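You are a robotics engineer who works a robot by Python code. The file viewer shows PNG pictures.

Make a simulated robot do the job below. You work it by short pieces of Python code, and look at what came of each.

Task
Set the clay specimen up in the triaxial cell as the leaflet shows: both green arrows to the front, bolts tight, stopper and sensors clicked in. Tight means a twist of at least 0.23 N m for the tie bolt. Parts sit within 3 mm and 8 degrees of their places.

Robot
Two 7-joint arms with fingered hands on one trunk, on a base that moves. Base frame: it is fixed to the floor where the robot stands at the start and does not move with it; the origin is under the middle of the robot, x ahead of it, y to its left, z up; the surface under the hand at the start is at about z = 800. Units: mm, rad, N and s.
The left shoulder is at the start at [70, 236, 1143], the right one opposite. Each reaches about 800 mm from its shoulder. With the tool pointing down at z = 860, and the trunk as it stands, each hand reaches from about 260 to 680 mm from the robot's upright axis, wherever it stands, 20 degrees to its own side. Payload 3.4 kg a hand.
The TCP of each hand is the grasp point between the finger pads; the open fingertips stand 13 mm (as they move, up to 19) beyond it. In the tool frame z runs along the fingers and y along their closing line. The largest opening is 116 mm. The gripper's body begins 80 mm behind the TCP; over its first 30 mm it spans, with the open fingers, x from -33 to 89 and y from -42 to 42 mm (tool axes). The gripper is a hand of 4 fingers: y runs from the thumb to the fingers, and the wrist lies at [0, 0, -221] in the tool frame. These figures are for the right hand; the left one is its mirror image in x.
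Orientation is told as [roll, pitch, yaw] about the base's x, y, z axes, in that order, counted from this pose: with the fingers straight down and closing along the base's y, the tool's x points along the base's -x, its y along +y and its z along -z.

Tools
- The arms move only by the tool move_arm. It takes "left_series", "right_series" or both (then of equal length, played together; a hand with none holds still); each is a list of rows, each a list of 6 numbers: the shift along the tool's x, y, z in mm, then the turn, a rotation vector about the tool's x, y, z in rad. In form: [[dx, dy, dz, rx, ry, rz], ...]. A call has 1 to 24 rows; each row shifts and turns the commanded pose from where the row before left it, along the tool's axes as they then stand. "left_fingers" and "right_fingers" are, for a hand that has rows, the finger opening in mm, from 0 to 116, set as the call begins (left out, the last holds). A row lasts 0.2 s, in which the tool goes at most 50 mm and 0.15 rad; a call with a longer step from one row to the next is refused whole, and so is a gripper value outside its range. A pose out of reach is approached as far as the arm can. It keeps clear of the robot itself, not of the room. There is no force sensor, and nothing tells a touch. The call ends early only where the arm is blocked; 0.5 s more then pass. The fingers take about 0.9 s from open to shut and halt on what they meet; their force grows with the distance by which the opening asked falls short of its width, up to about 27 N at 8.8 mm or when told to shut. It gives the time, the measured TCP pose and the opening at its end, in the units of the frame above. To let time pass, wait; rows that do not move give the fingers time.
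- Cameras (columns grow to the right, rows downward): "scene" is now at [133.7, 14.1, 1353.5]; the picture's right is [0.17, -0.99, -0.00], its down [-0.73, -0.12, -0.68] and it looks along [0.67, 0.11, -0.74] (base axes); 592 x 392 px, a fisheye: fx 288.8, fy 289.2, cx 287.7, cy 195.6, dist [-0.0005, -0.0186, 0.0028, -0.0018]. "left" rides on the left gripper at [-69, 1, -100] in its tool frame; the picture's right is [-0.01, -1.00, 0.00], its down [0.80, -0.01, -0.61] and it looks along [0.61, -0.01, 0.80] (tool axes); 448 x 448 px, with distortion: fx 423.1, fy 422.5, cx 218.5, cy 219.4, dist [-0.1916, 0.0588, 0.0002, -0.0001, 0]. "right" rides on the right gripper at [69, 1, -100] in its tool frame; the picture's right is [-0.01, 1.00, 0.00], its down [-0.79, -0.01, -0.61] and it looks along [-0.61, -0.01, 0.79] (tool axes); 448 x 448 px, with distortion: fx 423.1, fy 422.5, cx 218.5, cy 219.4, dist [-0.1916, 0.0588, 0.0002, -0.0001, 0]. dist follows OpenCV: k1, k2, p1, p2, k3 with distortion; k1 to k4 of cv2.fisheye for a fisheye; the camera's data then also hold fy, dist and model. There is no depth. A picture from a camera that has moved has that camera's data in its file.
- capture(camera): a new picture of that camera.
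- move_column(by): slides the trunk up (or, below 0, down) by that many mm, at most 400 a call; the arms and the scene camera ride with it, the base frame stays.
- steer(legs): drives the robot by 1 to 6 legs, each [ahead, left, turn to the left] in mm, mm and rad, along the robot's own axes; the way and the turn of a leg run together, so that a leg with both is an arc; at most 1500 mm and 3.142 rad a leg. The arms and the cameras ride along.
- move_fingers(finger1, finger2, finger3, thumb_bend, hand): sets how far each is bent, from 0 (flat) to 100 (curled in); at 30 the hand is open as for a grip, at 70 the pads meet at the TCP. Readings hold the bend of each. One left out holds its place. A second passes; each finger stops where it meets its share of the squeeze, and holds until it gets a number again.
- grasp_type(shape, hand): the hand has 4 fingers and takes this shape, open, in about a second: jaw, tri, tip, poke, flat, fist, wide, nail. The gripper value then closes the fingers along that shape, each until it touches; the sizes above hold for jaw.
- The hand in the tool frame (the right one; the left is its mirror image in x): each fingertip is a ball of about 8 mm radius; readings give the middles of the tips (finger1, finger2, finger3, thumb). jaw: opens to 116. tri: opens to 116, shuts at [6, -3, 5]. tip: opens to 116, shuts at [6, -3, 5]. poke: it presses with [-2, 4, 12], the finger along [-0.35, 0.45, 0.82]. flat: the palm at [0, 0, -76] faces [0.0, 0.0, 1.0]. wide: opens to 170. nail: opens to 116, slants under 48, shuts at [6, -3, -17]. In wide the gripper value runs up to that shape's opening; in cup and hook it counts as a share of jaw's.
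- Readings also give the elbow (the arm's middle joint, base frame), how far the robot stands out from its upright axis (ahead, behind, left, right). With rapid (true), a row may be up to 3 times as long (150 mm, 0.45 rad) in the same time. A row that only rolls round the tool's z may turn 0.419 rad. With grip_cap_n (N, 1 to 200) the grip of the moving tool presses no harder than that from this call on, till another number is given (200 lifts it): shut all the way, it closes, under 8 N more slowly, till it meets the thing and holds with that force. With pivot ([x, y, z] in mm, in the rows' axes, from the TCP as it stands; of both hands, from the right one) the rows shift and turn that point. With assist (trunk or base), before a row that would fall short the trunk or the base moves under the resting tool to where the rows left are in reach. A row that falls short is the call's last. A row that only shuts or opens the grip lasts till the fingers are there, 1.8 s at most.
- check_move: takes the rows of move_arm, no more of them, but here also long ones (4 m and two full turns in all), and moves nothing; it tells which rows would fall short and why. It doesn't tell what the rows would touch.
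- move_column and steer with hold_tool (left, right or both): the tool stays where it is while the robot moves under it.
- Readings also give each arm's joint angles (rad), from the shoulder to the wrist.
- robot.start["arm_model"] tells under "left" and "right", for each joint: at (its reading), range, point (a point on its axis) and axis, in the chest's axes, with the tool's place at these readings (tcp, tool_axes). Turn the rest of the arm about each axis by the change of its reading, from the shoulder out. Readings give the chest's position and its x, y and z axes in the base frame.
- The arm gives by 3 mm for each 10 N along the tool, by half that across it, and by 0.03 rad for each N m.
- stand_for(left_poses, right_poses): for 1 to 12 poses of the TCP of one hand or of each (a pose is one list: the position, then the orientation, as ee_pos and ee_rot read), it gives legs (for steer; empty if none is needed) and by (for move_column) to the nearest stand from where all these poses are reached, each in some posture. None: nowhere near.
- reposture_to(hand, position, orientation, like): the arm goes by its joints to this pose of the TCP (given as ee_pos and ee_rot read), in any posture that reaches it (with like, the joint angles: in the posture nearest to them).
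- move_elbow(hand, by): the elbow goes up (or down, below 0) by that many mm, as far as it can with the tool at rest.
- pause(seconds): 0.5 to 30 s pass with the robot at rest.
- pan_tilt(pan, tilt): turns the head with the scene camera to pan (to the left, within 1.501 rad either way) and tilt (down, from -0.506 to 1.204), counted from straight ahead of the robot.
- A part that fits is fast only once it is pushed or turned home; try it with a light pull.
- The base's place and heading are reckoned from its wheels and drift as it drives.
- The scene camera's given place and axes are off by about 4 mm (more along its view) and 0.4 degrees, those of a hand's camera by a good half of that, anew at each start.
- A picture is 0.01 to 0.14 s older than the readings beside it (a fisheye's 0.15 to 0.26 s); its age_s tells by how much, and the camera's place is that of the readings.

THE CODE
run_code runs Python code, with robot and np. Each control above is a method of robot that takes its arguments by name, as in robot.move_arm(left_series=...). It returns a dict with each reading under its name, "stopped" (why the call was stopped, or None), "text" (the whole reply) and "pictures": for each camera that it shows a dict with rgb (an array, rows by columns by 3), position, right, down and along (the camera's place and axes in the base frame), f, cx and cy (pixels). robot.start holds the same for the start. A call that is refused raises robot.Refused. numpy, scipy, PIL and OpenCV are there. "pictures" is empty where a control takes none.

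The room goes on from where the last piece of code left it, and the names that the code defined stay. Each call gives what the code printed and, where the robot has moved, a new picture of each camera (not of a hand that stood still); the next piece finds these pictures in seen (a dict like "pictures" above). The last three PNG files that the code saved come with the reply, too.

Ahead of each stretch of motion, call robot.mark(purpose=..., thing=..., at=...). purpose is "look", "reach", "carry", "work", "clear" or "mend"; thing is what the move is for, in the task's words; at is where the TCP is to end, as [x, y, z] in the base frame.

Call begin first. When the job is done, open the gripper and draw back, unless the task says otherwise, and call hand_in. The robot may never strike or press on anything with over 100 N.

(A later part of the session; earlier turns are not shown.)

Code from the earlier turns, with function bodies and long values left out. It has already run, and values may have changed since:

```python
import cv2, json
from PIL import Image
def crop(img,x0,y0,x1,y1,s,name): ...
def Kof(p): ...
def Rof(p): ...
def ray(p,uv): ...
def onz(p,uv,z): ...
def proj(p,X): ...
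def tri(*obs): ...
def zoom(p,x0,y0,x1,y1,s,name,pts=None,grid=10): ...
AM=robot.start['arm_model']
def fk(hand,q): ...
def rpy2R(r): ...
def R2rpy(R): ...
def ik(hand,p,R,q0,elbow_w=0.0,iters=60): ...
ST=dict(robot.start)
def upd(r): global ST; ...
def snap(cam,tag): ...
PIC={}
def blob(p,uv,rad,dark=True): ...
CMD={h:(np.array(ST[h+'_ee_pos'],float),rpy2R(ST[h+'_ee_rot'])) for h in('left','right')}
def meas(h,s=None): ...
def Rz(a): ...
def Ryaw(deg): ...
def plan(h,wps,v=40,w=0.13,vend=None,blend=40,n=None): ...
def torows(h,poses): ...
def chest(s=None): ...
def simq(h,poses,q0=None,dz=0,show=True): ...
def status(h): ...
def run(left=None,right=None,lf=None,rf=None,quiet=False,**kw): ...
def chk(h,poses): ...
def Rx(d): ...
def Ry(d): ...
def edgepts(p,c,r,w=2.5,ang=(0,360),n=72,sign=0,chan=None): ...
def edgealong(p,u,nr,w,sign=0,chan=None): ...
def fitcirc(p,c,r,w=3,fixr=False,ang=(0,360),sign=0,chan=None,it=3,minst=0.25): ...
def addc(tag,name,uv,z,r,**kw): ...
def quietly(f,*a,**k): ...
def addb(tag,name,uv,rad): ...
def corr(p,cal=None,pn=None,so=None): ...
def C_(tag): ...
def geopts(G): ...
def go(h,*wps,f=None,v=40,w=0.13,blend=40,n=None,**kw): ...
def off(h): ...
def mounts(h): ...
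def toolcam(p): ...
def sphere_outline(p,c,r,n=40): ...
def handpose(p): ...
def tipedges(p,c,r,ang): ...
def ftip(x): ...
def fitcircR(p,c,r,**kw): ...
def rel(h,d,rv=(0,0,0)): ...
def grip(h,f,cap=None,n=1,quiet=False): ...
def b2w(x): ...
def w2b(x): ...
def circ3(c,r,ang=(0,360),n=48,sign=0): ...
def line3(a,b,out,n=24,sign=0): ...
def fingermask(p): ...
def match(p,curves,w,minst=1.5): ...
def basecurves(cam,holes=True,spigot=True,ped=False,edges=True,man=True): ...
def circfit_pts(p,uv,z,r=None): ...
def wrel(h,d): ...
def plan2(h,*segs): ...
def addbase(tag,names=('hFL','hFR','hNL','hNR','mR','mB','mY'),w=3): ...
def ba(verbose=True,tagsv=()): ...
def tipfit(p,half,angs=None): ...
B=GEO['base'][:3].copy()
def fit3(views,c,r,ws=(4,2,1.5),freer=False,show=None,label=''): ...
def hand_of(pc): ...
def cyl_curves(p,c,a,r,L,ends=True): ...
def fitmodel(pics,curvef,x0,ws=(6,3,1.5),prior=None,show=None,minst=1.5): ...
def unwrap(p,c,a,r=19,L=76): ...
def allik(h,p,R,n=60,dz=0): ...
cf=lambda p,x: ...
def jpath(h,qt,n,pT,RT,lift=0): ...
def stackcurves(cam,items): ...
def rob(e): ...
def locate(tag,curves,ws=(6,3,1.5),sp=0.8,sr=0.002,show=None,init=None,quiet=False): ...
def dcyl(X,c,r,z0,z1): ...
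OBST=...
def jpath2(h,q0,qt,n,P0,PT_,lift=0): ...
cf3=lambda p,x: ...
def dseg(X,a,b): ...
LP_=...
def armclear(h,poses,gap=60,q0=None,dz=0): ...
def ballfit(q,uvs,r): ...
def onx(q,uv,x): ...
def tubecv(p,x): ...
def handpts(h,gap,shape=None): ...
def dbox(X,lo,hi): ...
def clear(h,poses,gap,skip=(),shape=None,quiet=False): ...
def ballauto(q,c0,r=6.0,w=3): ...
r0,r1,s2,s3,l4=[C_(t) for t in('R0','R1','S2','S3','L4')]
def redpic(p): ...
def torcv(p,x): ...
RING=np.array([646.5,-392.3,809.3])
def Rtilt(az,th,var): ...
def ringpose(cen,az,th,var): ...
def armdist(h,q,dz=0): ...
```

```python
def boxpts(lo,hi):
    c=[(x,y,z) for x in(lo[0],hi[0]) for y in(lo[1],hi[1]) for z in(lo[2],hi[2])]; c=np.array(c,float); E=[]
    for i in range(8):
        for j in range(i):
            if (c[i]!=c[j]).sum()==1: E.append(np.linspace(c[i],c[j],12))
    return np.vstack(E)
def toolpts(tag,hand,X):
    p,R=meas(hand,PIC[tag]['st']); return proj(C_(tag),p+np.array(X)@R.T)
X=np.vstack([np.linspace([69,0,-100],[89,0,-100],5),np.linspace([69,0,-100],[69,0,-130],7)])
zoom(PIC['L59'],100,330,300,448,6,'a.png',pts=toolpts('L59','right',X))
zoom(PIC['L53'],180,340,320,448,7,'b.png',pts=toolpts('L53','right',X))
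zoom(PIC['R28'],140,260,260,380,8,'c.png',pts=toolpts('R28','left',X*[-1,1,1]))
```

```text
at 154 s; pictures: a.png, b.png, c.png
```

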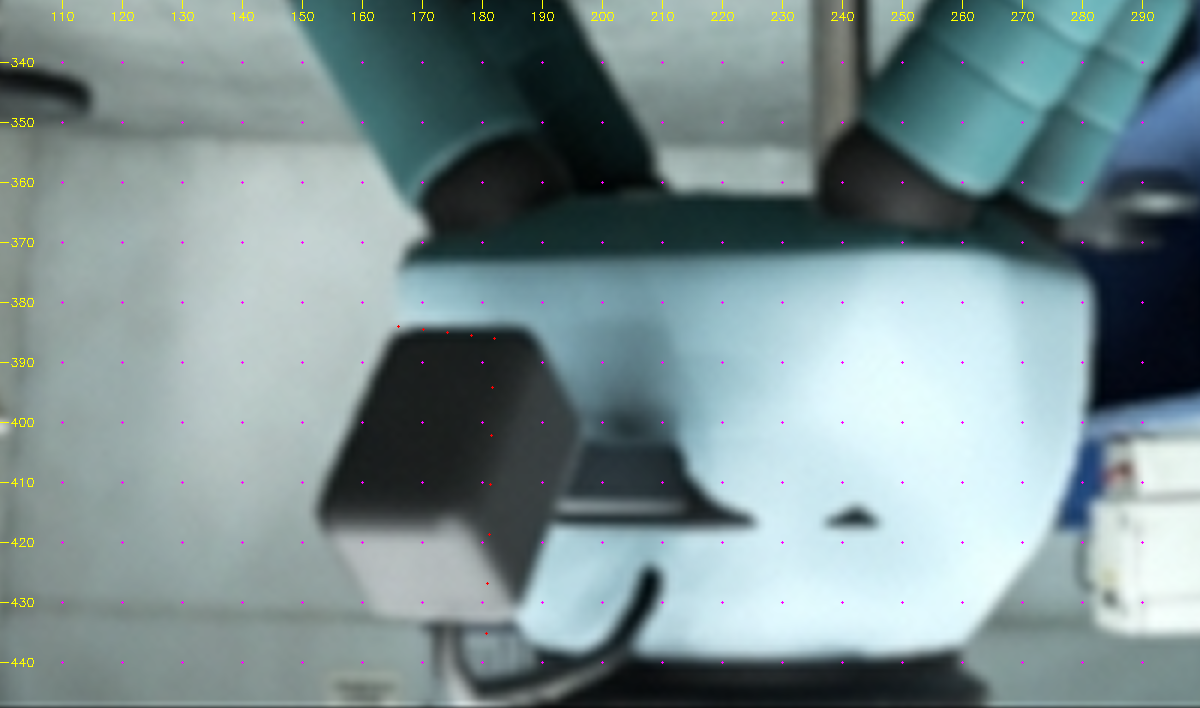

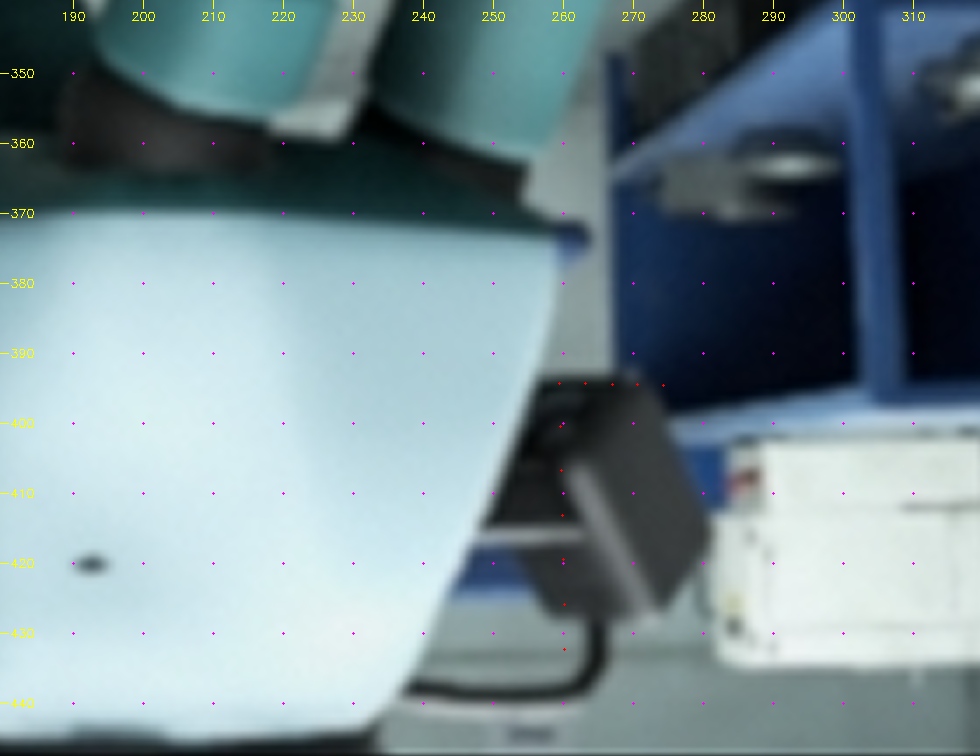

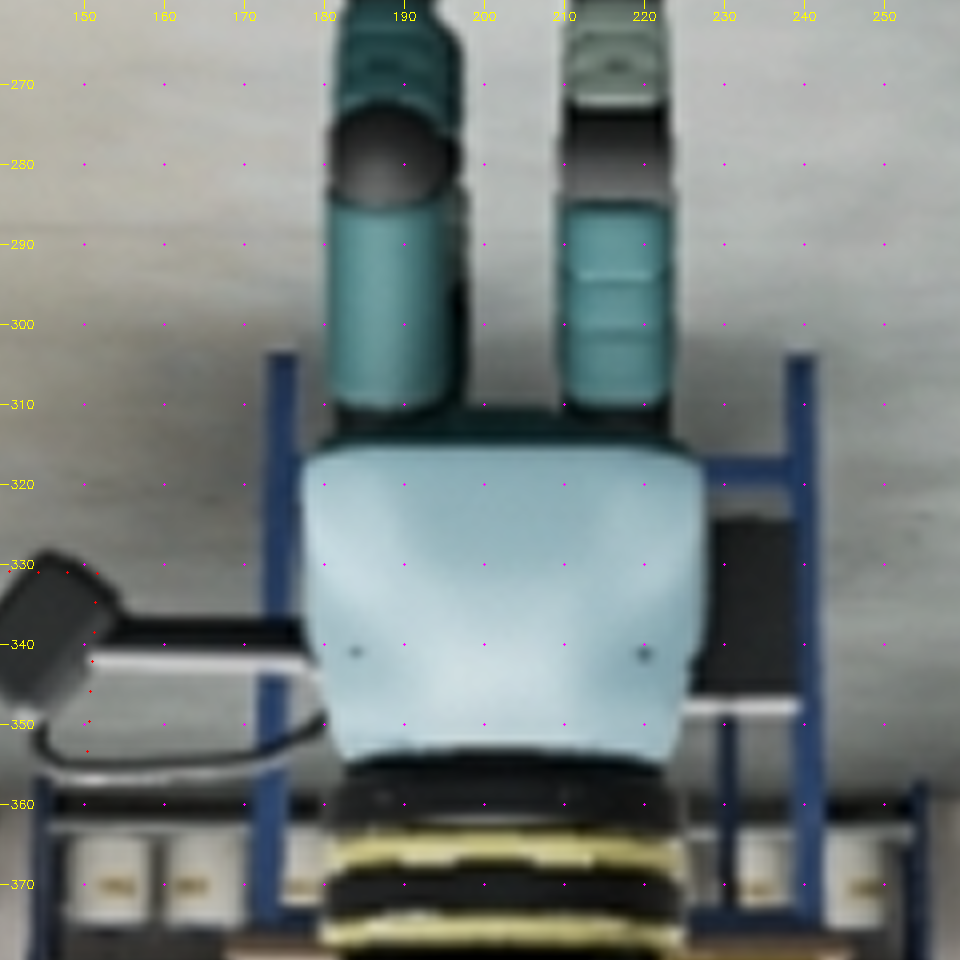

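```python
_hp=handpts
def handpts(h,gap,shape=None):
    Pn,rad=_hp(h,gap,shape); s=1 if h=='right' else -1; k=~((np.abs(Pn[:,0])==69)|(np.abs(Pn[:,0])==45))
    ex=np.array([[s*73,0,-107],[s*80,0,-116],[s*50,0,-112],[-s*41,0,-99],[-s*41,0,-114]],float)
    return np.vstack([Pn[k],ex]),np.r_[rad[k],12,12,10,11,11]
def swivel(h,q,by,dz=0):
    """joint angles after raising the elbow by `by` mm with the tool at rest"""
    q=np.array(q,float); p,R,pts,axs=fk(h,q); z0=pts[3][2]; lo,hi=np.array(AM[h]['range']).T
    for it in range(400):
        pp,RR,pts,axs=fk(h,q); J=np.r_[np.cross(axs,pp-pts).T/300,axs.T]; n=np.linalg.svd(J)[2][-1]
        dzz=(fk(h,q+1e-3*n)[2][3][2]-pts[3][2]); need=z0+by-pts[3][2]
        if abs(need)<1 or abs(dzz)<0.005: break
        qn=q+0.01*n*np.sign(dzz*need)
        if (qn<lo+0.05).any() or (qn>hi-0.05).any(): break
        q,_=ik(h,p,R,qn)
    return q
TH=56
PK=ringpose(RING,0,TH,'U'); PL=ringpose(B+[0,0,9.3],166,TH,'U')
p0=CMD['right'][0]
pa=plan2('right',([p0+[0,-10,35],(np.array([700,-60,1040.]),Rtilt(5,15,'U')),(PK[0]+[10,20,170],Rtilt(0,35,'U'))],dict(v=45,blend=30)))
keep=CMD['right']; CMD['right']=pa[-1]; pb=plan2('right',([(PK[0]+[0,0,45],PK[1]),PK],dict(v=30)))
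CMD['right']=PK
def ringpath(keys,n_per=None):
    out=[]
    for (c0,a0),(c1,a1) in zip(keys[:-1],keys[1:]):
        k=int(max(np.linalg.norm(np.array(c1)-c0)/10,abs(a1-a0)/3))+1
        out+=[ringpose(np.array(c0)+(np.array(c1)-c0)*t,a0+(a1-a0)*t,TH,'U') for t in (np.arange(k)+1)/k]
    return out
keys=[(RING,0),(RING+[0,0,170],0),([690,-350,1075],25),([810,-130,1085],90),([800,130,1060],145),(B+[0,0,200],166),(B+[0,0,9.3],166)]
pc=ringpath(keys); CMD['right']=keep
for dz in (0,50):
  for up in (0,30):
    print('dz',dz,'up',up); S=simq('right',pa,dz=dz,show=False); q=swivel('right',S[-1][0],up); armclear('right',pa,30,dz=dz); armclear('right',pb,116,q0=q,dz=dz)
    q=simq('right',pb,q0=q,dz=dz,show=False)[-1][0]; armclear('right',pc,105,q0=q,dz=dz)
simq('right',pc,q0=q,dz=50); clear('right',pa,30); clear('right',pb+pc,108,shape='jaw')
```

```text
dz 0 up 0
right leaflet clearance (66, 'hand', 15) max ik err 0.0 end q [1.74, 1.77, -2.27, 2.05, -2.45, 1.39, -2.61] elbow [ 394. -318. 1319.]
right leaflet clearance (39, 'hand', 6) max ik err 0.0 end q [1.13, 0.92, -2.51, 1.39, -2.51, 1.2, -1.77] elbow [ 577. -255. 1246.]
right leaflet clearance (40, 'hand', 0) max ik err 0.896 end q [-1.13, 2.55, 0.64, 2.25, -2.84, 0.16, -2.98] elbow [ 648. -187. 1422.]
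dz 0 up 30
right leaflet clearance (66, 'hand', 15) max ik err 0.0 end q [1.74, 1.77, -2.27, 2.05, -2.45, 1.39, -2.61] elbow [ 394. -318. 1319.]
right leaflet clearance (14, 'forearm', 6) max ik err 0.0 end q [0.72, 1.08, -1.86, 1.39, -2.77, 1.32, -1.99] elbow [ 520. -275. 1222.]
right leaflet clearance (16, 'forearm', 0) max ik err 0.896 end q [-1.13, 2.55, 0.64, 2.25, -2.84, 0.16, -2.98] elbow [ 648. -187. 1422.]
dz 50 up 0
right leaflet clearance (66, 'hand', 15) max ik err 0.0 end q [1.73, 1.63, -2.44, 1.93, -2.47, 1.25, -2.44] elbow [ 430. -320. 1372.]
right leaflet clearance (39, 'hand', 6) max ik err 0.0 end q [0.94, 0.75, -2.48, 1.11, -2.43, 1.08, -1.75] elbow [ 583. -221. 1250.]
right leaflet clearance (40, 'hand', 0) max ik err 1.034 end q [-1.13, 2.55, 0.64, 2.36, -2.84, 0.36, -2.98] elbow [ 648. -187. 1472.]
dz 50 up 30
right leaflet clearance (66, 'hand', 15) max ik err 0.0 end q [1.73, 1.63, -2.44, 1.93, -2.47, 1.25, -2.44] elbow [ 430. -320. 1372.]
right leaflet clearance (26, 'forearm', 6) max ik err 0.0 end q [0.68, 0.89, -1.94, 1.11, -2.71, 1.19, -1.94] elbow [ 538. -242. 1235.]
right leaflet clearance (28, 'forearm', 0) max ik err 1.034 end q [-1.13, 2.55, 0.64, 2.36, -2.84, 0.36, -2.98] elbow [ 648. -187. 1472.]
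   0 [ 646.5 -398.8  837.3] [0.7, 0.92, -1.94, 1.17, -2.72, 1.22, -1.94] err 0.0 elbow [ 536. -249. 1243.]
   29 [ 692.7 -355.9 1093.5] [-0.39, 1.95, -0.51, 2.28, -2.84, 1.33, -2.17] err 0.0 elbow [ 481. -305. 1465.]
   58 [ 815.3 -100.4 1100.8] [-0.71, 1.99, 0.17, 2.35, -2.84, 0.73, -2.98] err 0.202 elbow [ 520. -295. 1462.]
   87 [ 785.4  180.7 1068.2] [-1.11, 2.55, 0.69, 2.22, -2.84, 0.3, -2.98] err 0.353 elbow [ 646. -186. 1479.]
   116 [745.1 280.3 873.7] [-1.13, 2.55, 0.65, 2.36, -2.84, 0.36, -2.98] err 0.986 elbow [ 648. -187. 1473.]
   118 [745.1 280.3 854.6] [-1.13, 2.55, 0.64, 2.36, -2.84, 0.36, -2.98] err 1.034 elbow [ 648. -187. 1472.]
clearance {'stack': (35, 0), 'bolts': (32, 12), 'bolts2': (34, 13), 'bolts3': (39, 15), 'bolts4': (48, 16)}
clearance {'stack': (22, 122), 'tube': (49, 125), 'table': (1, 6), 'bolts3': (38, 28), 'bolts4': (35, 0), 'plate': (1, 125), 'blue': (17, 125), 'man': (24, 125)}
at 154 s; pictures: none, as the robot has not moved
```

```python
c,C=chest()
for dz in (0,50):
  for q3 in (-2.45,-2.2):
    qB,e=ik('right',C.T@(PK[0]-c-[0,0,dz]),C.T@PK[1],[1.1+(q3+2.45)*-0.7,0.96,q3,1.4,0.56,-1.2,1.35]); print('dz',dz,qB.round(2).tolist(),armdist('right',qB,dz))
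    for keys in ([(RING,0),(RING+[0,0,170],0),([690,-350,1075],25),([810,-130,1085],90),([800,130,1060],145),(B+[0,0,200],166),(B+[0,0,9.3],166)],):
        pc=ringpath(keys); armclear('right',pc,105,q0=qB,dz=dz); S=simq('right',pc,q0=qB,dz=dz,show=False); Q=np.array([s[0] for s in S]); print('   min',Q.min(0).round(2).tolist(),'max',Q.max(0).round(2).tolist(),'max step',np.abs(np.diff(Q,axis=0)).max().round(2))
for i in range(0,len(pc),8): print(i,pc[i][0],S[i][0].round(2).tolist(),S[i][2].round())
```

```text
dz 0 [1.09, 0.95, -2.44, 1.39, 0.6, -1.22, 1.35] (43, 70)
right leaflet clearance (40, 'hand', 0) max ik err 0.022 end q [0.85, 0.39, -1.87, 1.39, -0.46, 0.01, -0.22] elbow [ 619. -126. 1163.]
   min [0.85, 0.39, -2.55, 1.39, -0.46, -1.58, -0.29] max [2.08, 2.04, -1.87, 2.49, 0.58, 0.01, 1.34] max step 0.24
dz 0 [0.98, 1.01, -2.24, 1.39, 0.51, -1.26, 1.27] (33, 70)
right leaflet clearance (34, 'forearm', 0) max ik err 0.022 end q [0.85, 0.39, -1.87, 1.39, -0.46, 0.01, -0.22] elbow [ 619. -126. 1163.]
   min [0.85, 0.39, -2.55, 1.39, -0.46, -1.58, -0.29] max [2.08, 2.04, -1.87, 2.49, 0.5, 0.01, 1.26] max step 0.32
dz 50 [0.91, 0.78, -2.4, 1.11, 0.67, -1.1, 1.37] (46, 70)
right leaflet clearance (40, 'hand', 0) max ik err 0.0 end q [0.63, 0.3, -1.65, 1.13, -0.64, 0.16, -0.27] elbow [ 583. -100. 1173.]
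   min [0.63, 0.3, -2.5, 1.13, -0.64, -1.5, -0.27] max [1.68, 1.81, -1.65, 2.41, 0.65, 0.16, 1.37] max step 0.06
dz 50 [0.83, 0.83, -2.22, 1.11, 0.57, -1.14, 1.3] (38, 70)
right leaflet clearance (40, 'hand', 0) max ik err 0.0 end q [0.67, 0.29, -1.72, 1.13, -0.37, 0.15, -0.48] elbow [ 590.  -99. 1179.]
   min [0.67, 0.29, -2.26, 1.13, -0.37, -1.51, -0.48] max [1.47, 1.76, -1.72, 2.41, 0.56, 0.15, 1.3] max step 0.06
0 [ 646.5 -398.8  837.3] [0.86, 0.87, -2.23, 1.17, 0.56, -1.17, 1.3] [ 560. -241. 1252.]
8 [ 646.5 -398.8  912.8] [1.08, 1.13, -2.26, 1.56, 0.48, -1.33, 1.23] [ 537. -285. 1312.]
16 [ 646.5 -398.8  988.4] [1.27, 1.38, -2.24, 1.84, 0.43, -1.47, 1.05] [ 489. -311. 1354.]
24 [ 673.5 -373.9 1053.7] [1.38, 1.62, -2.18, 2.13, 0.22, -1.49, 0.76] [ 431. -321. 1375.]
32 [ 707.3 -330.1 1094.7] [1.4, 1.75, -2.12, 2.32, 0.07, -1.38, 0.51] [ 396. -319. 1383.]
40 [ 745.9 -260.9 1097.8] [1.37, 1.72, -2.12, 2.4, -0.08, -1.22, 0.38] [ 405. -320. 1382.]
48 [ 783.9 -191.2 1100.9] [1.37, 1.66, -2.1, 2.4, -0.14, -1.0, 0.23] [ 422. -321. 1379.]
56 [ 816.1 -120.1 1102.6] [1.39, 1.56, -2.06, 2.35, -0.12, -0.75, 0.07] [ 449. -320. 1374.]
64 [ 812.8  -41.3 1095.2] [1.38, 1.44, -2.08, 2.34, -0.16, -0.63, -0.02] [ 482. -314. 1367.]
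72 [ 809.    37.4 1087.8] [1.4, 1.26, -2.09, 2.28, -0.13, -0.49, -0.12] [ 528. -299. 1360.]
80 [ 804.8  115.8 1080.4] [1.45, 1.02, -2.12, 2.16, -0.05, -0.33, -0.21] [ 585. -268. 1359.]
88 [ 781.8  189.8 1066.1] [1.43, 0.79, -2.12, 2.06, -0.05, -0.28, -0.23] [ 630. -225. 1348.]
96 [ 752.5  262.2 1049.4] [1.39, 0.55, -2.12, 1.94, -0.04, -0.23, -0.25] [ 665. -170. 1335.]
104 [745.1 280.3 988.1] [1.17, 0.46, -2.05, 1.72, -0.15, -0.15, -0.29] [ 656. -147. 1281.]
112 [745.1 280.3 911.8] [0.88, 0.4, -1.89, 1.43, -0.29, -0.01, -0.36] [ 623. -128. 1219.]
at 154 s; pictures: none, as the robot has not moved
```

```python
def column(by,**kw):
    z0=ST['chest position'][2]; r=upd(robot.move_column(by=by,**kw))
    for h in('left','right'):
        if kw.get('hold_tool') not in (h,'both'): CMD[h]=(CMD[h][0]+[0,0,by],CMD[h][1])
    print('chest',ST['chest position'],ST['trunk travel left (down, up)'],r['stopped'])
robot.mark(purpose='reach',thing='O-ring',at=[646,-399,828])
column(50); r=upd(robot.grasp_type(shape='jaw',hand='right')); status('right')
c,C=chest()
PRE=ringpose(RING+[5,10,190],5,TH,'U')
qt,e=ik('right',C.T@(PRE[0]-c),C.T@PRE[1],[1.33,1.42,-2.3,1.9,0.42,-1.47,1.02]); print(qt.round(2).tolist(),e,armdist('right',qt))
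ps=jpath('right',qt,22,PRE[0],PRE[1],lift=0)
rows=np.array(torows('right',ps)); print(np.linalg.norm(rows[:,:3],axis=1).max(),np.linalg.norm(rows[:,3:],axis=1).max())
clear('right',ps,116); armclear('right',ps,116); simq('right',ps)
print(robot.check_move(right_series=rows.tolist())['text'][:400])
```

```text
chest [360.9, 189.9, 1392.2] [-899.0, 41.0] None
right t 156.7 pos [ 752.   257.7 1029.5] rpy [0.002, 0.001, -1.152] off [-1.9 -1.3  0.2] [0.002, -0.001, -0.0] gap 113.3 
   q [1.417, 0.031, -1.848, 1.487, -1.709, 1.276, -2.07] elbow [697.9, -27.8, 1343.8] chest [360.6, 189.7, 1392.3] 
   tips [[20.0, 64.4, 4.8], [-19.2, 64.7, 4.7], [-18.6, -65.2, 4.9], [19.3, -63.7, 5.6]] [31.0, 31.0, 31.0, 31.0] 
[1.38, 1.49, -2.28, 1.98, 0.34, -1.51, 0.96] 2.6145437019237453e-05 (81, 128)
69.62447882027301 0.3151628821988707
clearance {'stack': (42, 3), 'tube': (31, 10), 'bolts': (5, 18), 'bolts2': (-11, 19), 'bolts3': (-12, 19), 'bolts4': (8, 18)}
right leaflet clearance (-17, 'forearm', 19) max ik err 0.335 end q [1.41, -0.37, 2.31, 1.98, -2.61, 0.32, -0.2] elbow [ 682.   29. 1331.]
   0 [ 749.4  259.7 1024.6] [1.38, 0.07, -1.82, 1.46, -1.68, 1.23, -2.01] err 0.0 elbow [ 694.  -39. 1333.]
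   5 [ 771.7  260.8 1036.6] [1.11, 0.46, -1.59, 1.59, -1.49, 0.79, -1.19] err 0.0 elbow [ 655. -145. 1278.]
   10 [ 892.8  145.1 1061.2] [0.9, 0.82, -1.43, 1.72, -2.05, 0.25, 0.5] err 0.0 elbow [ 590. -228. 1267.]
   15 [ 913.5 -135.7 1031.8] [-0.1, -0.38, 0.43, 1.88, -2.84, 0.88, 0.59] err 0.335 elbow [ 426.   43. 1133.]
   20 [ 684.2 -376.9 1014.5] [1.42, -0.38, 2.32, 1.97, -2.68, 0.39, -0.23] err 0.0 elbow [ 682.   33. 1335.]
   21 [ 652.1 -388.8 1017.8] [1.41, -0.37, 2.31, 1.98, -2.61, 0.32, -0.2] err 0.0 elbow [ 682.   29. 1331.]
every row is in reach
right fingertips at the last pose, as now bent (base frame): [[714.0, -378.0, 1001.0], [715.0, -399.0, 1032.0], [586.0, -411.0, 1032.0], [585.0, -389.0, 1001.0]]
at 157 s; pictures: scene, right, left
```

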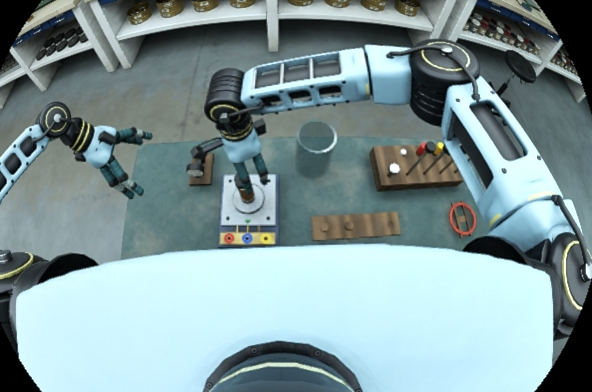

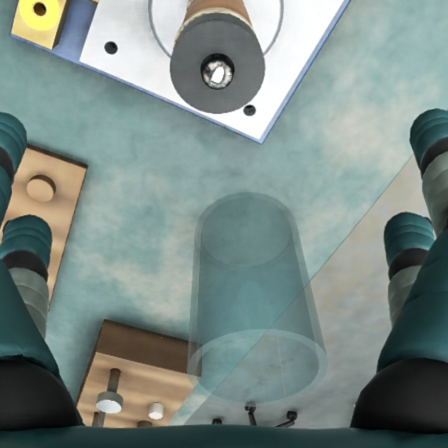

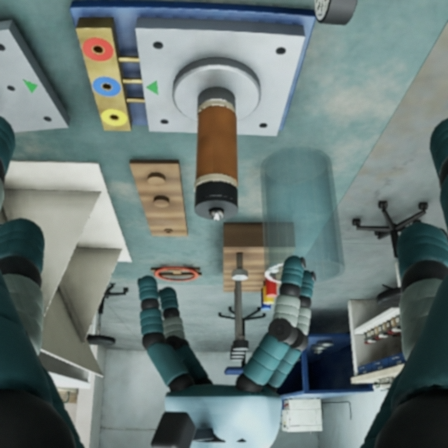

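```python
def jposes(h,qt,n=30):
    c,C=chest(); q0=np.array(ST[h+'_joint angles']); out=[]; dm=1e9
    for t in np.linspace(0,1,n):
        q=q0+(np.array(qt)-q0)*t; p,R,_,_=fk(h,q); out.append((c+C@p,C@R)); dm=min(dm,min(armdist(h,q)))
    return out,dm
def repost(h,pose,qt):
    r=upd(robot.reposture_to(hand=h,position=[float(a) for a in pose[0]],orientation=[float(a) for a in R2rpy(pose[1])],like=[float(a) for a in qt])); CMD[h]=pose; status(h)
PRE=ringpose(RING+[35,35,275],22,TH,'U')
qt,e=ik('right',C.T@(PRE[0]-c),C.T@PRE[1],[1.45,1.62,-2.25,2.13,0.22,-1.49,0.76]); print(qt.round(2).tolist(),e)
ps,dm=jposes('right',qt); cl=clear('right',ps,116); print(dm,np.array([p for p,R in ps[::3]]))
a,b=ps[0][0],ps[-1][0]; print('off line',dseg(np.array([p for p,R in ps]),a,b).max())
```

```text
[1.51, 1.8, -2.17, 2.29, 0.16, -1.46, 0.52] 1.7048134534186844e-07
clearance {}
124 [[ 747.5  256.4 1030.8]
 [ 743.7  254.3 1028.9]
 [ 757.2  250.9 1046.2]
 [ 792.   234.3 1075.2]
 [ 842.4  192.  1106.2]
 [ 893.1  116.5 1130.6]
 [ 924.3   10.3 1142.5]
 [ 917.8 -113.5 1140.2]
 [ 864.  -233.3 1127.3]
 [ 766.2 -325.7 1111. ]]
off line 223.18834507652758
at 157 s; pictures: none, as the robot has not moved
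```

```python
PRE=ringpose([750,-255,1088],55,TH,'U')
qt,e=ik('right',C.T@(PRE[0]-c),C.T@PRE[1],[1.45,1.7,-2.2,2.4,-0.08,-1.2,0.38]); print(qt.round(2).tolist(),e)
ps,dm=jposes('right',qt); cl=clear('right',ps,116); a,b=ps[0][0],ps[-1][0]; print(dm,'off line',dseg(np.array([p for p,R in ps]),a,b).max())
try: repost('right',PRE,qt)
except robot.Refused as ex: print('refused',ex)
```

```text
[1.47, 1.74, -2.17, 2.4, -0.05, -1.17, 0.31] 2.5635265380134755e-06
clearance {}
120 off line 144.45655103437875
right t 159.7 pos [ 755.7 -260.  1106.4] rpy [-0.007, -0.977, -0.603] off [ 0.4 -1.3 -0.1] [-0.003, 0.003, 0.002] gap 115.6 
   q [1.292, 1.747, -1.993, 2.414, -0.047, -1.169, 0.325] elbow [400.1, -320.6, 1384.3] chest [361.0, 188.1, 1389.5] 
   tips [[18.6, 65.7, 5.8], [-19.1, 65.8, 5.0], [-19.1, -66.2, 4.9], [19.1, -66.1, 5.5]] [30.0, 30.0, 30.0, 29.0]
at 160 s; pictures: scene, right
```

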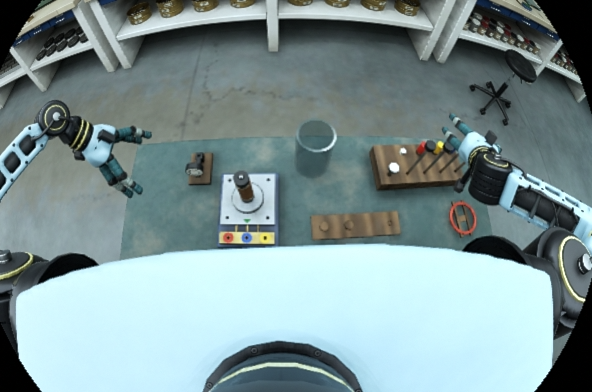

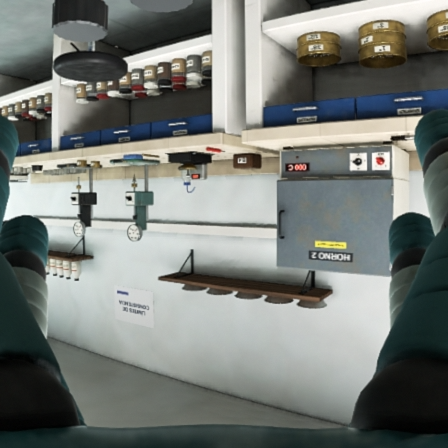

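```python
import inspect
p=snap('right','r_ring0'); Image.fromarray(cv2.resize(p['rgb'],None,fx=2,fy=2,interpolation=cv2.INTER_CUBIC)).save('a.png')
p=snap('scene','s_ring0'); Image.fromarray(cv2.resize(p['rgb'],None,fx=2,fy=2,interpolation=cv2.INTER_CUBIC)).save('b.png')
p=snap('left','l_ring0'); Image.fromarray(cv2.resize(p['rgb'],None,fx=2,fy=2,interpolation=cv2.INTER_CUBIC)).save('c.png')
```

```text
at 160 s; pictures: a.png, b.png, c.png
```

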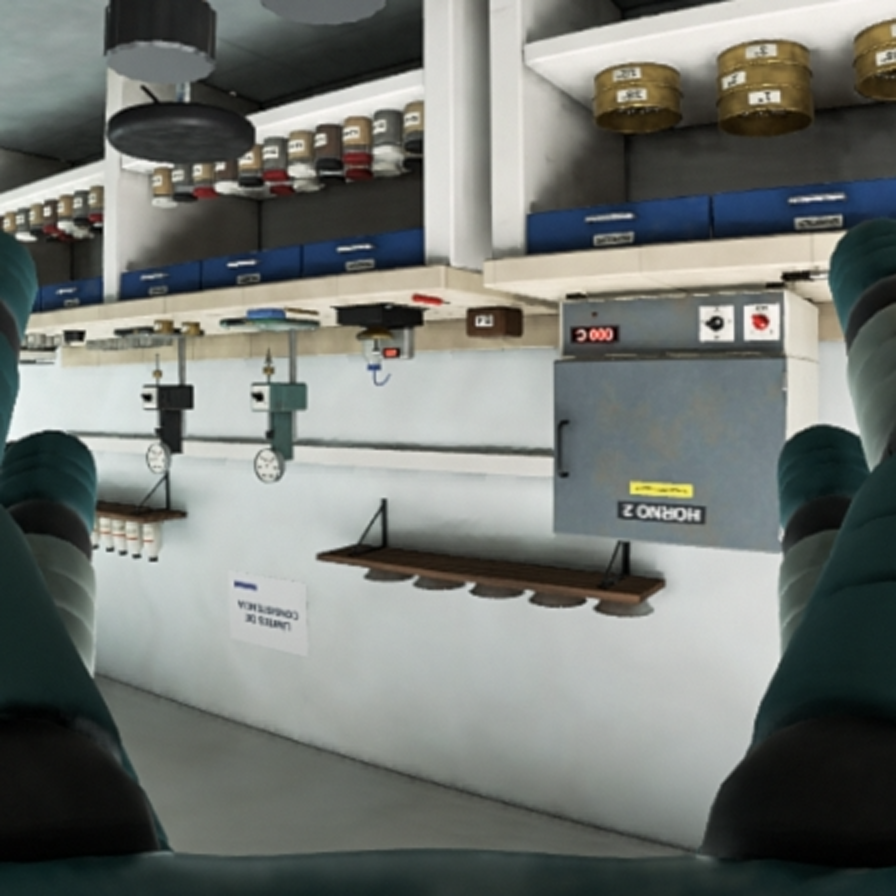

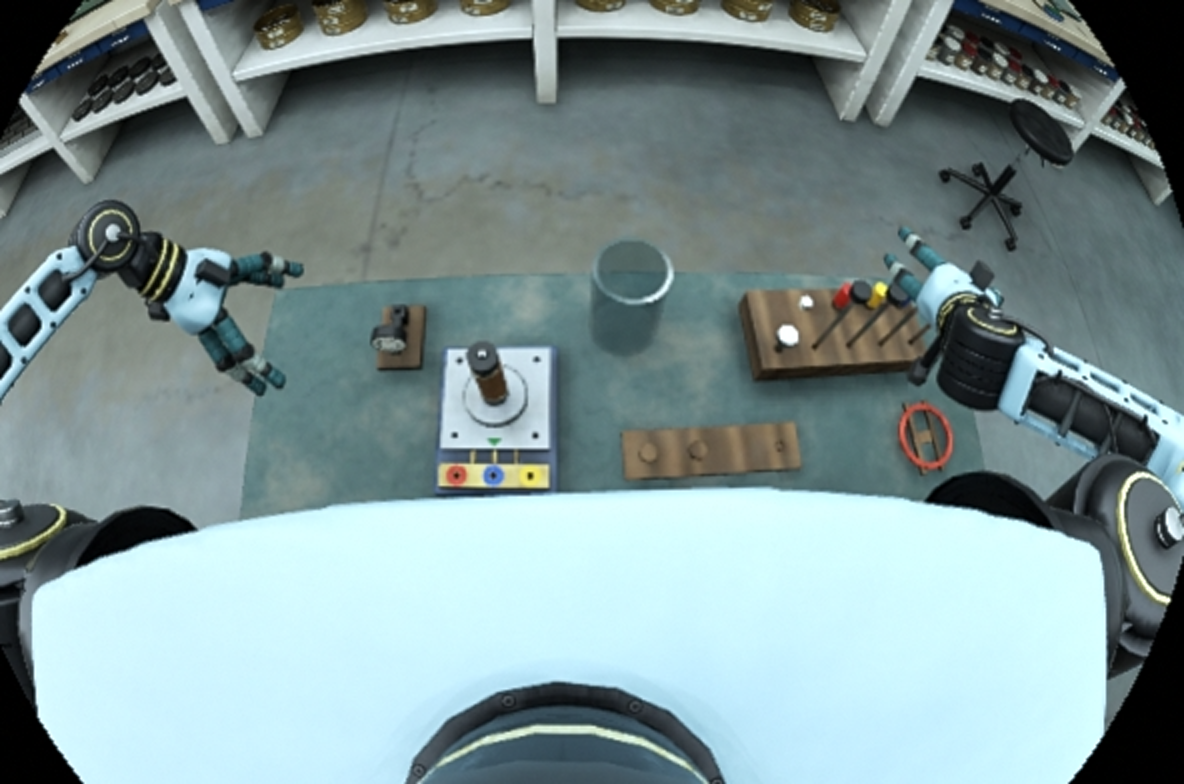

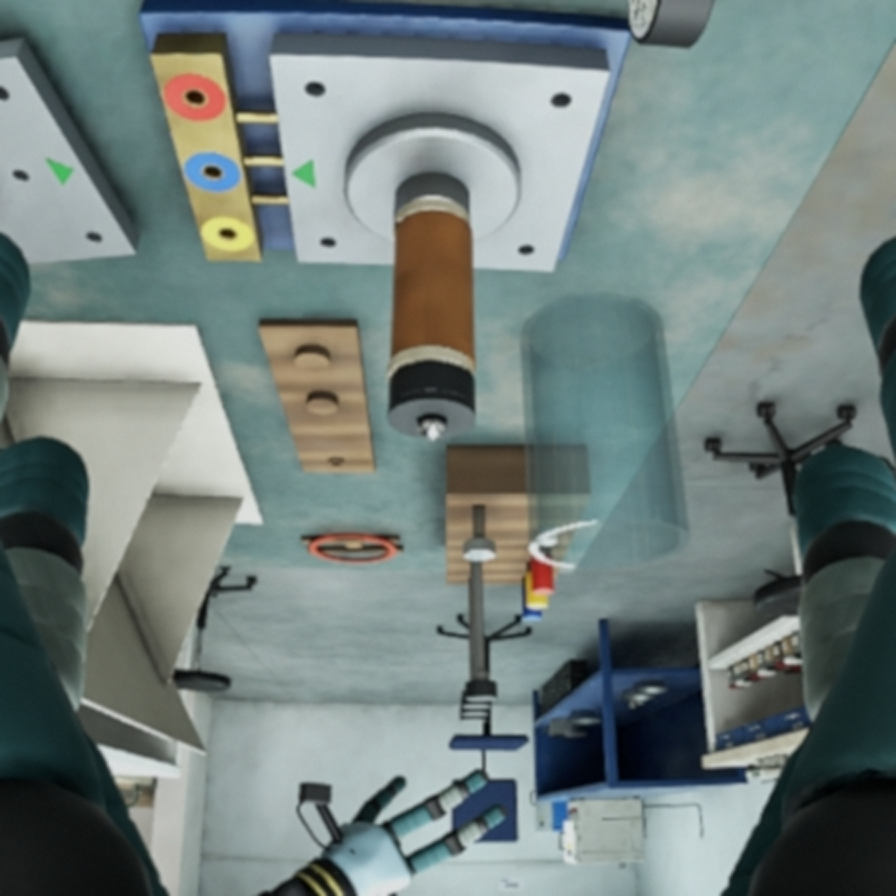

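```python
print(PK, TH, RING)
wps=[ringpose([690,-350,1075],25,TH,'U'),ringpose(RING+[0,0,170],0,TH,'U'),ringpose(RING+[0,0,22],0,TH,'U')]
ps=plan('right',wps,v=35,w=0.12,blend=50)
print(len(ps)); S=simq('right',ps); armclear('right',ps,116); clear('right',ps,116)
chk('right',ps)
S=simq('right',ps+[PK]); armclear('right',ps+[PK],116);clear('right',[PK],116)
```

```text
(array([ 646.5, -398.8,  827.8]), array([[-0. ,  1. ,  0. ],
       [ 0.6,  0. , -0.8],
       [-0.8, -0. , -0.6]])) 56 [ 646.5 -392.3  809.3]
14
   0 [ 747.8 -270.4 1105. ] [1.29, 1.74, -2.0, 2.4, -0.03, -1.22, 0.36] err 0.0 elbow [ 402. -323. 1383.]
   3 [ 706.7 -333.9 1095.5] [1.31, 1.75, -2.02, 2.33, 0.09, -1.39, 0.52] err 0.0 elbow [ 398. -323. 1383.]
   6 [ 668.5 -378.4 1043.4] [1.29, 1.58, -2.11, 2.1, 0.25, -1.51, 0.81] err 0.0 elbow [ 440. -323. 1370.]
   9 [ 646.6 -398.7  955.4] [1.15, 1.29, -2.19, 1.74, 0.43, -1.43, 1.12] err 0.0 elbow [ 507. -306. 1334.]
   12 [ 646.5 -398.8  861.6] [0.92, 0.97, -2.2, 1.33, 0.51, -1.25, 1.28] err 0.0 elbow [ 552. -263. 1271.]
   13 [ 646.5 -398.8  849.8] [0.89, 0.93, -2.2, 1.27, 0.52, -1.22, 1.28] err 0.0 elbow [ 555. -255. 1261.]
right leaflet clearance (42, 'forearm', 13) max ik err 0.0 end q [0.89, 0.93, -2.2, 1.27, 0.52, -1.22, 1.28] elbow [ 555. -255. 1261.]
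clearance {'table': (23, 13), 'bolts3': (39, 6), 'bolts4': (38, 6)}
check: every row is in reach
right fingertips at the last pose, as now bent (base frame): [[712.0, -392.0, 831.0], [712.0, -414.0, 863.0], [580.0, -413.0, 863.0], [580.0, -392.0, 831.0]]
   0 [ 747.8 -270.4 1105. ] [1.29, 1.74, -2.0, 2.4, -0.03, -1.22, 0.36] err 0.0 elbow [ 402. -323. 1383.]
   3 [ 706.7 -333.9 1095.5] [1.31, 1.75, -2.02, 2.33, 0.09, -1.39, 0.52] err 0.0 elbow [ 398. -323. 1383.]
   6 [ 668.5 -378.4 1043.4] [1.29, 1.58, -2.11, 2.1, 0.25, -1.51, 0.81] err 0.0 elbow [ 440. -323. 1370.]
   9 [ 646.6 -398.7  955.4] [1.15, 1.29, -2.19, 1.74, 0.43, -1.43, 1.12] err 0.0 elbow [ 507. -306. 1334.]
   12 [ 646.5 -398.8  861.6] [0.92, 0.97, -2.2, 1.33, 0.51, -1.25, 1.28] err 0.0 elbow [ 552. -263. 1271.]
   14 [ 646.5 -398.8  827.8] [0.82, 0.85, -2.19, 1.13, 0.55, -1.17, 1.29] err 0.0 elbow [ 558. -240. 1242.]
right leaflet clearance (37, 'forearm', 14) max ik err 0.0 end q [0.82, 0.85, -2.19, 1.13, 0.55, -1.17, 1.29] elbow [ 558. -240. 1242.]
clearance {'table': (1, 0), 'bolts4': (43, 0)}
at 160 s; pictures: scene
```

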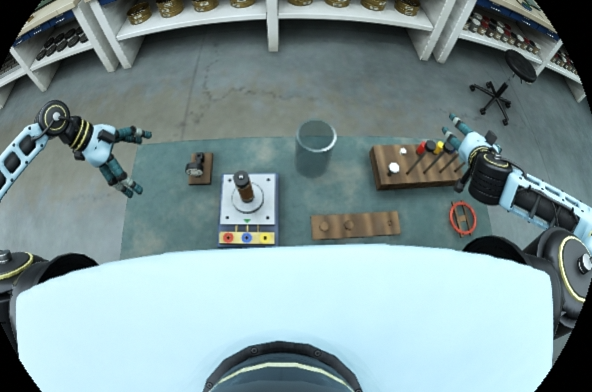

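```python
robot.mark(purpose='reach',thing='O-ring',at=[float(a) for a in PK[0]])
r=run(right=ps[:7],quiet=True); status('right')
print(armclear('right',ps[7:]+[PK],116))
```

```text
right t 162.5 pos [ 667.7 -379.7 1042.9] rpy [0.004, -0.977, -1.366] off [-0.8 -1.3 -0.5] [0.001, -0.002, 0.0] gap 115.6 
   q [1.349, 1.59, -2.18, 2.101, 0.239, -1.506, 0.819] elbow [441.1, -321.1, 1368.8] chest [359.5, 188.3, 1391.8] 
   tips [[18.6, 65.7, 5.8], [-19.1, 65.8, 5.0], [-19.1, -66.2, 4.9], [19.1, -66.1, 5.5]] [30.0, 30.0, 30.0, 29.0] 
right leaflet clearance (39, 'forearm', 7) max ik err 0.0 end q [0.84, 0.82, -2.25, 1.11, 0.58, -1.15, 1.31] elbow [ 562. -235. 1244.]
39
at 163 s; pictures: scene, right
```

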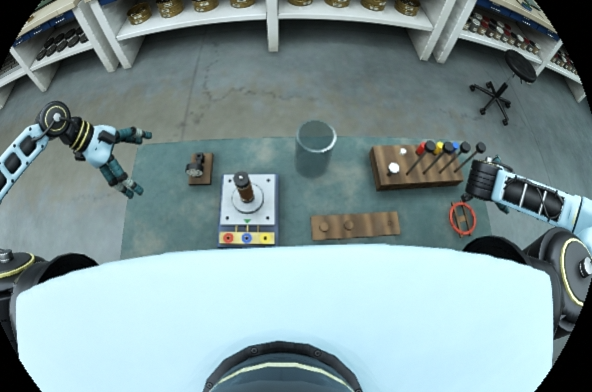

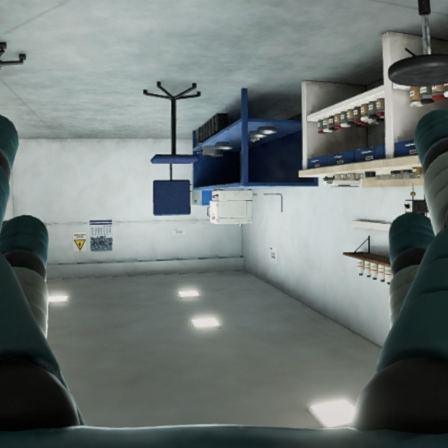

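```python
r=run(right=ps[7:]); 
p=snap('right','r_ring1'); pc=C_('r_ring1')
cv=torcv(pc,np.r_[RING,49.3,4.7]); zoom(p,0,0,448,448,2.4,'a.png',pts=np.vstack([proj(pc,c[0]) for c in cv]),grid=0)
p=snap('scene','s_ring1'); zoom(p,420,160,520,260,9,'b.png',grid=0)
p=snap('left','l_ring1'); zoom(p,120,220,240,340,8,'c.png',grid=0)
```

```text
right t 164.6 pos [ 645.4 -398.7  850. ] rpy [0.0, -0.983, -1.572] off [-1.1  0.1  0.2] [-0.006, 0.0, -0.001] gap 115.6 
   q [0.864, 0.935, -2.175, 1.267, 0.508, -1.227, 1.286] elbow [548.7, -256.2, 1259.9] chest [360.0, 188.4, 1391.8] 
   tips [[18.6, 65.7, 5.8], [-19.1, 65.8, 5.0], [-19.1, -66.2, 4.9], [19.1, -66.1, 5.5]] [30.0, 30.0, 30.0, 29.0]
at 165 s; pictures: scene, right, a.png, b.png, c.png
```

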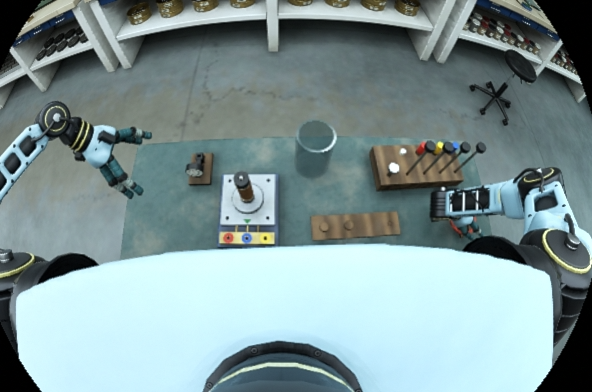

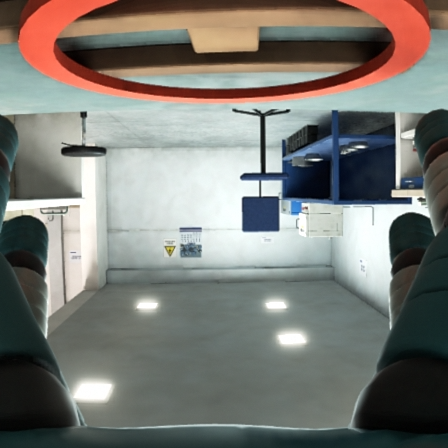

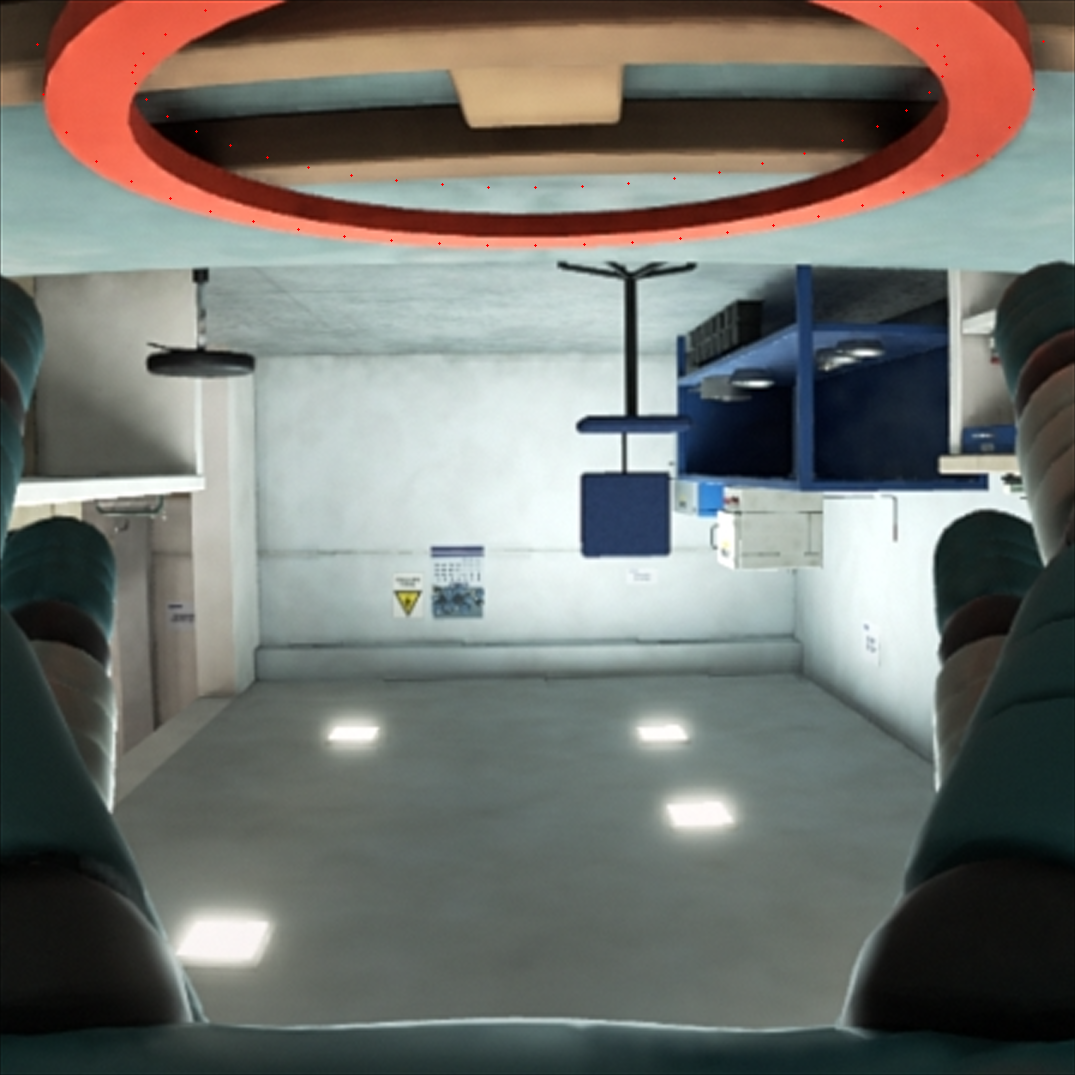

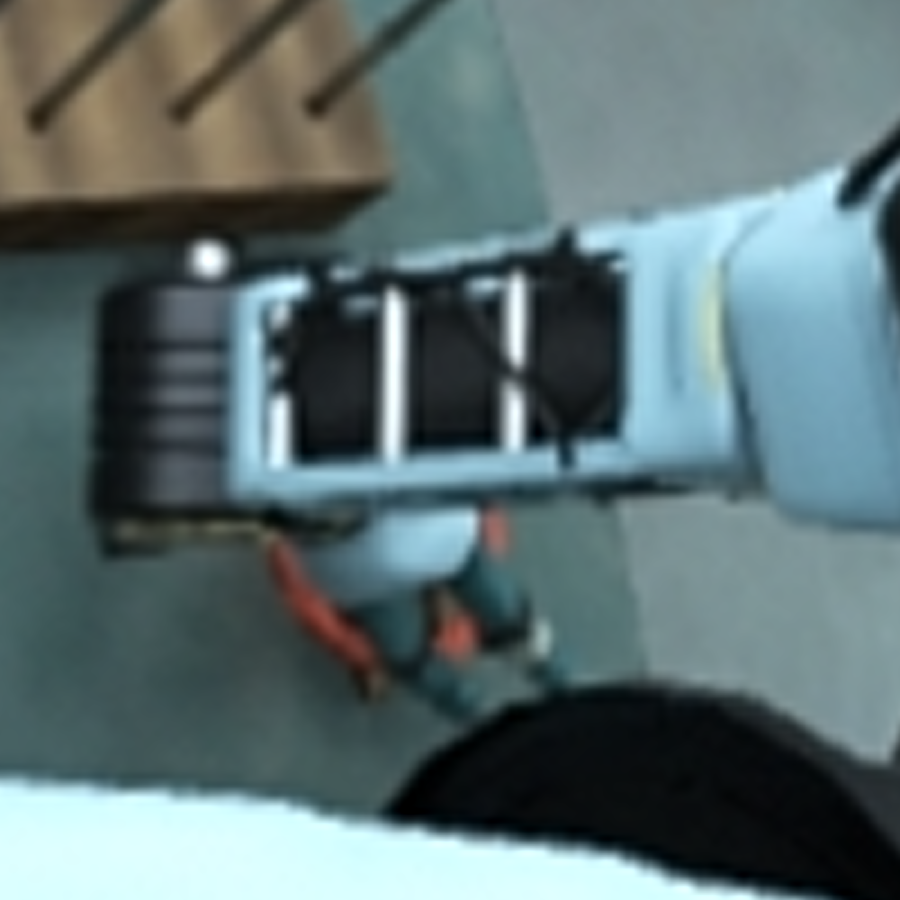

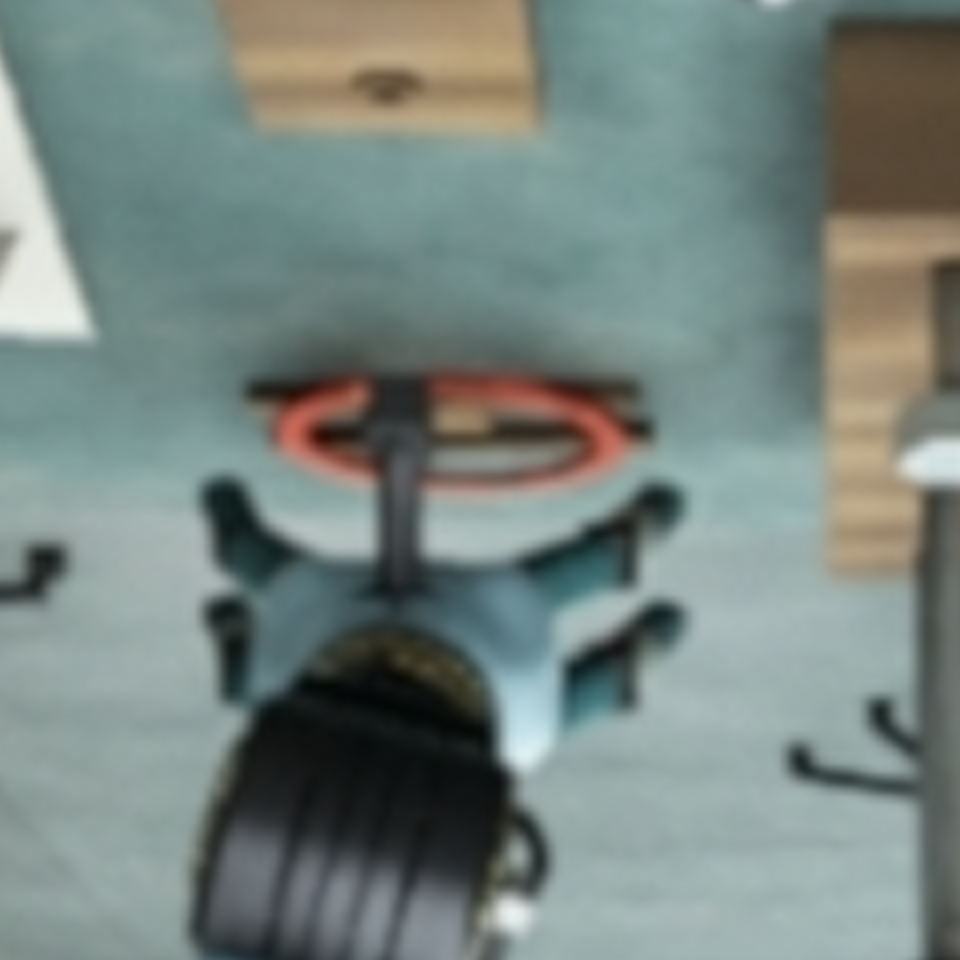

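```python
pc=C_('r_ring1'); print(pc['position'])
def ringcv(p,x):
    c=x[:3]; ro,ri,hh=x[3:6]; v=p['position']-c; az=np.degrees(np.arctan2(v[1],v[0]))
    return [circ3(c,ro,(az+65,az+295),n=50),circ3(c,ri,(az+55,az+305),n=50),circ3(c-[0,0,hh],ri,(az+95,az+265),n=30)]
x=fitmodel([pc],ringcv,np.r_[RING[:2],812,54,45,5],ws=(8,4,2,1.5),prior=[5,5,5,0.3,2,3],show='a.png')
q=toolcam(PIC['r_ring1']); hp,hR=hand_of(pc); print(hp, hR.T@(x[:3]-[0,0,x[5]/2]-hp))
# rails: top far edge etc.
for uv in [(150,73),(300,70),(150,32),(300,27)]:
    print(uv,[onz(pc,np.array([uv],float),z).round(1).tolist() for z in (800.5,806.5)])
```

```text
[ 644.8 -276.8  849.8]
fit [646.416, -394.335, 813.1, 53.979, 45.571, 3.916] med 0.08 [130]
[ 644.2 -399.9  851.1] [36.3  2.2 17.6]
(150, 73) [[617.2, -446.8, 800.5], [620.6, -426.1, 806.5]]
(300, 70) [[677.6, -444.1, 800.5], [673.6, -423.7, 806.5]]
(150, 32) [[624.3, -402.5, 800.5], [626.8, -387.2, 806.5]]
(300, 27) [[669.2, -399.3, 800.5], [666.2, -384.4, 806.5]]
at 165 s; pictures: a.png
```

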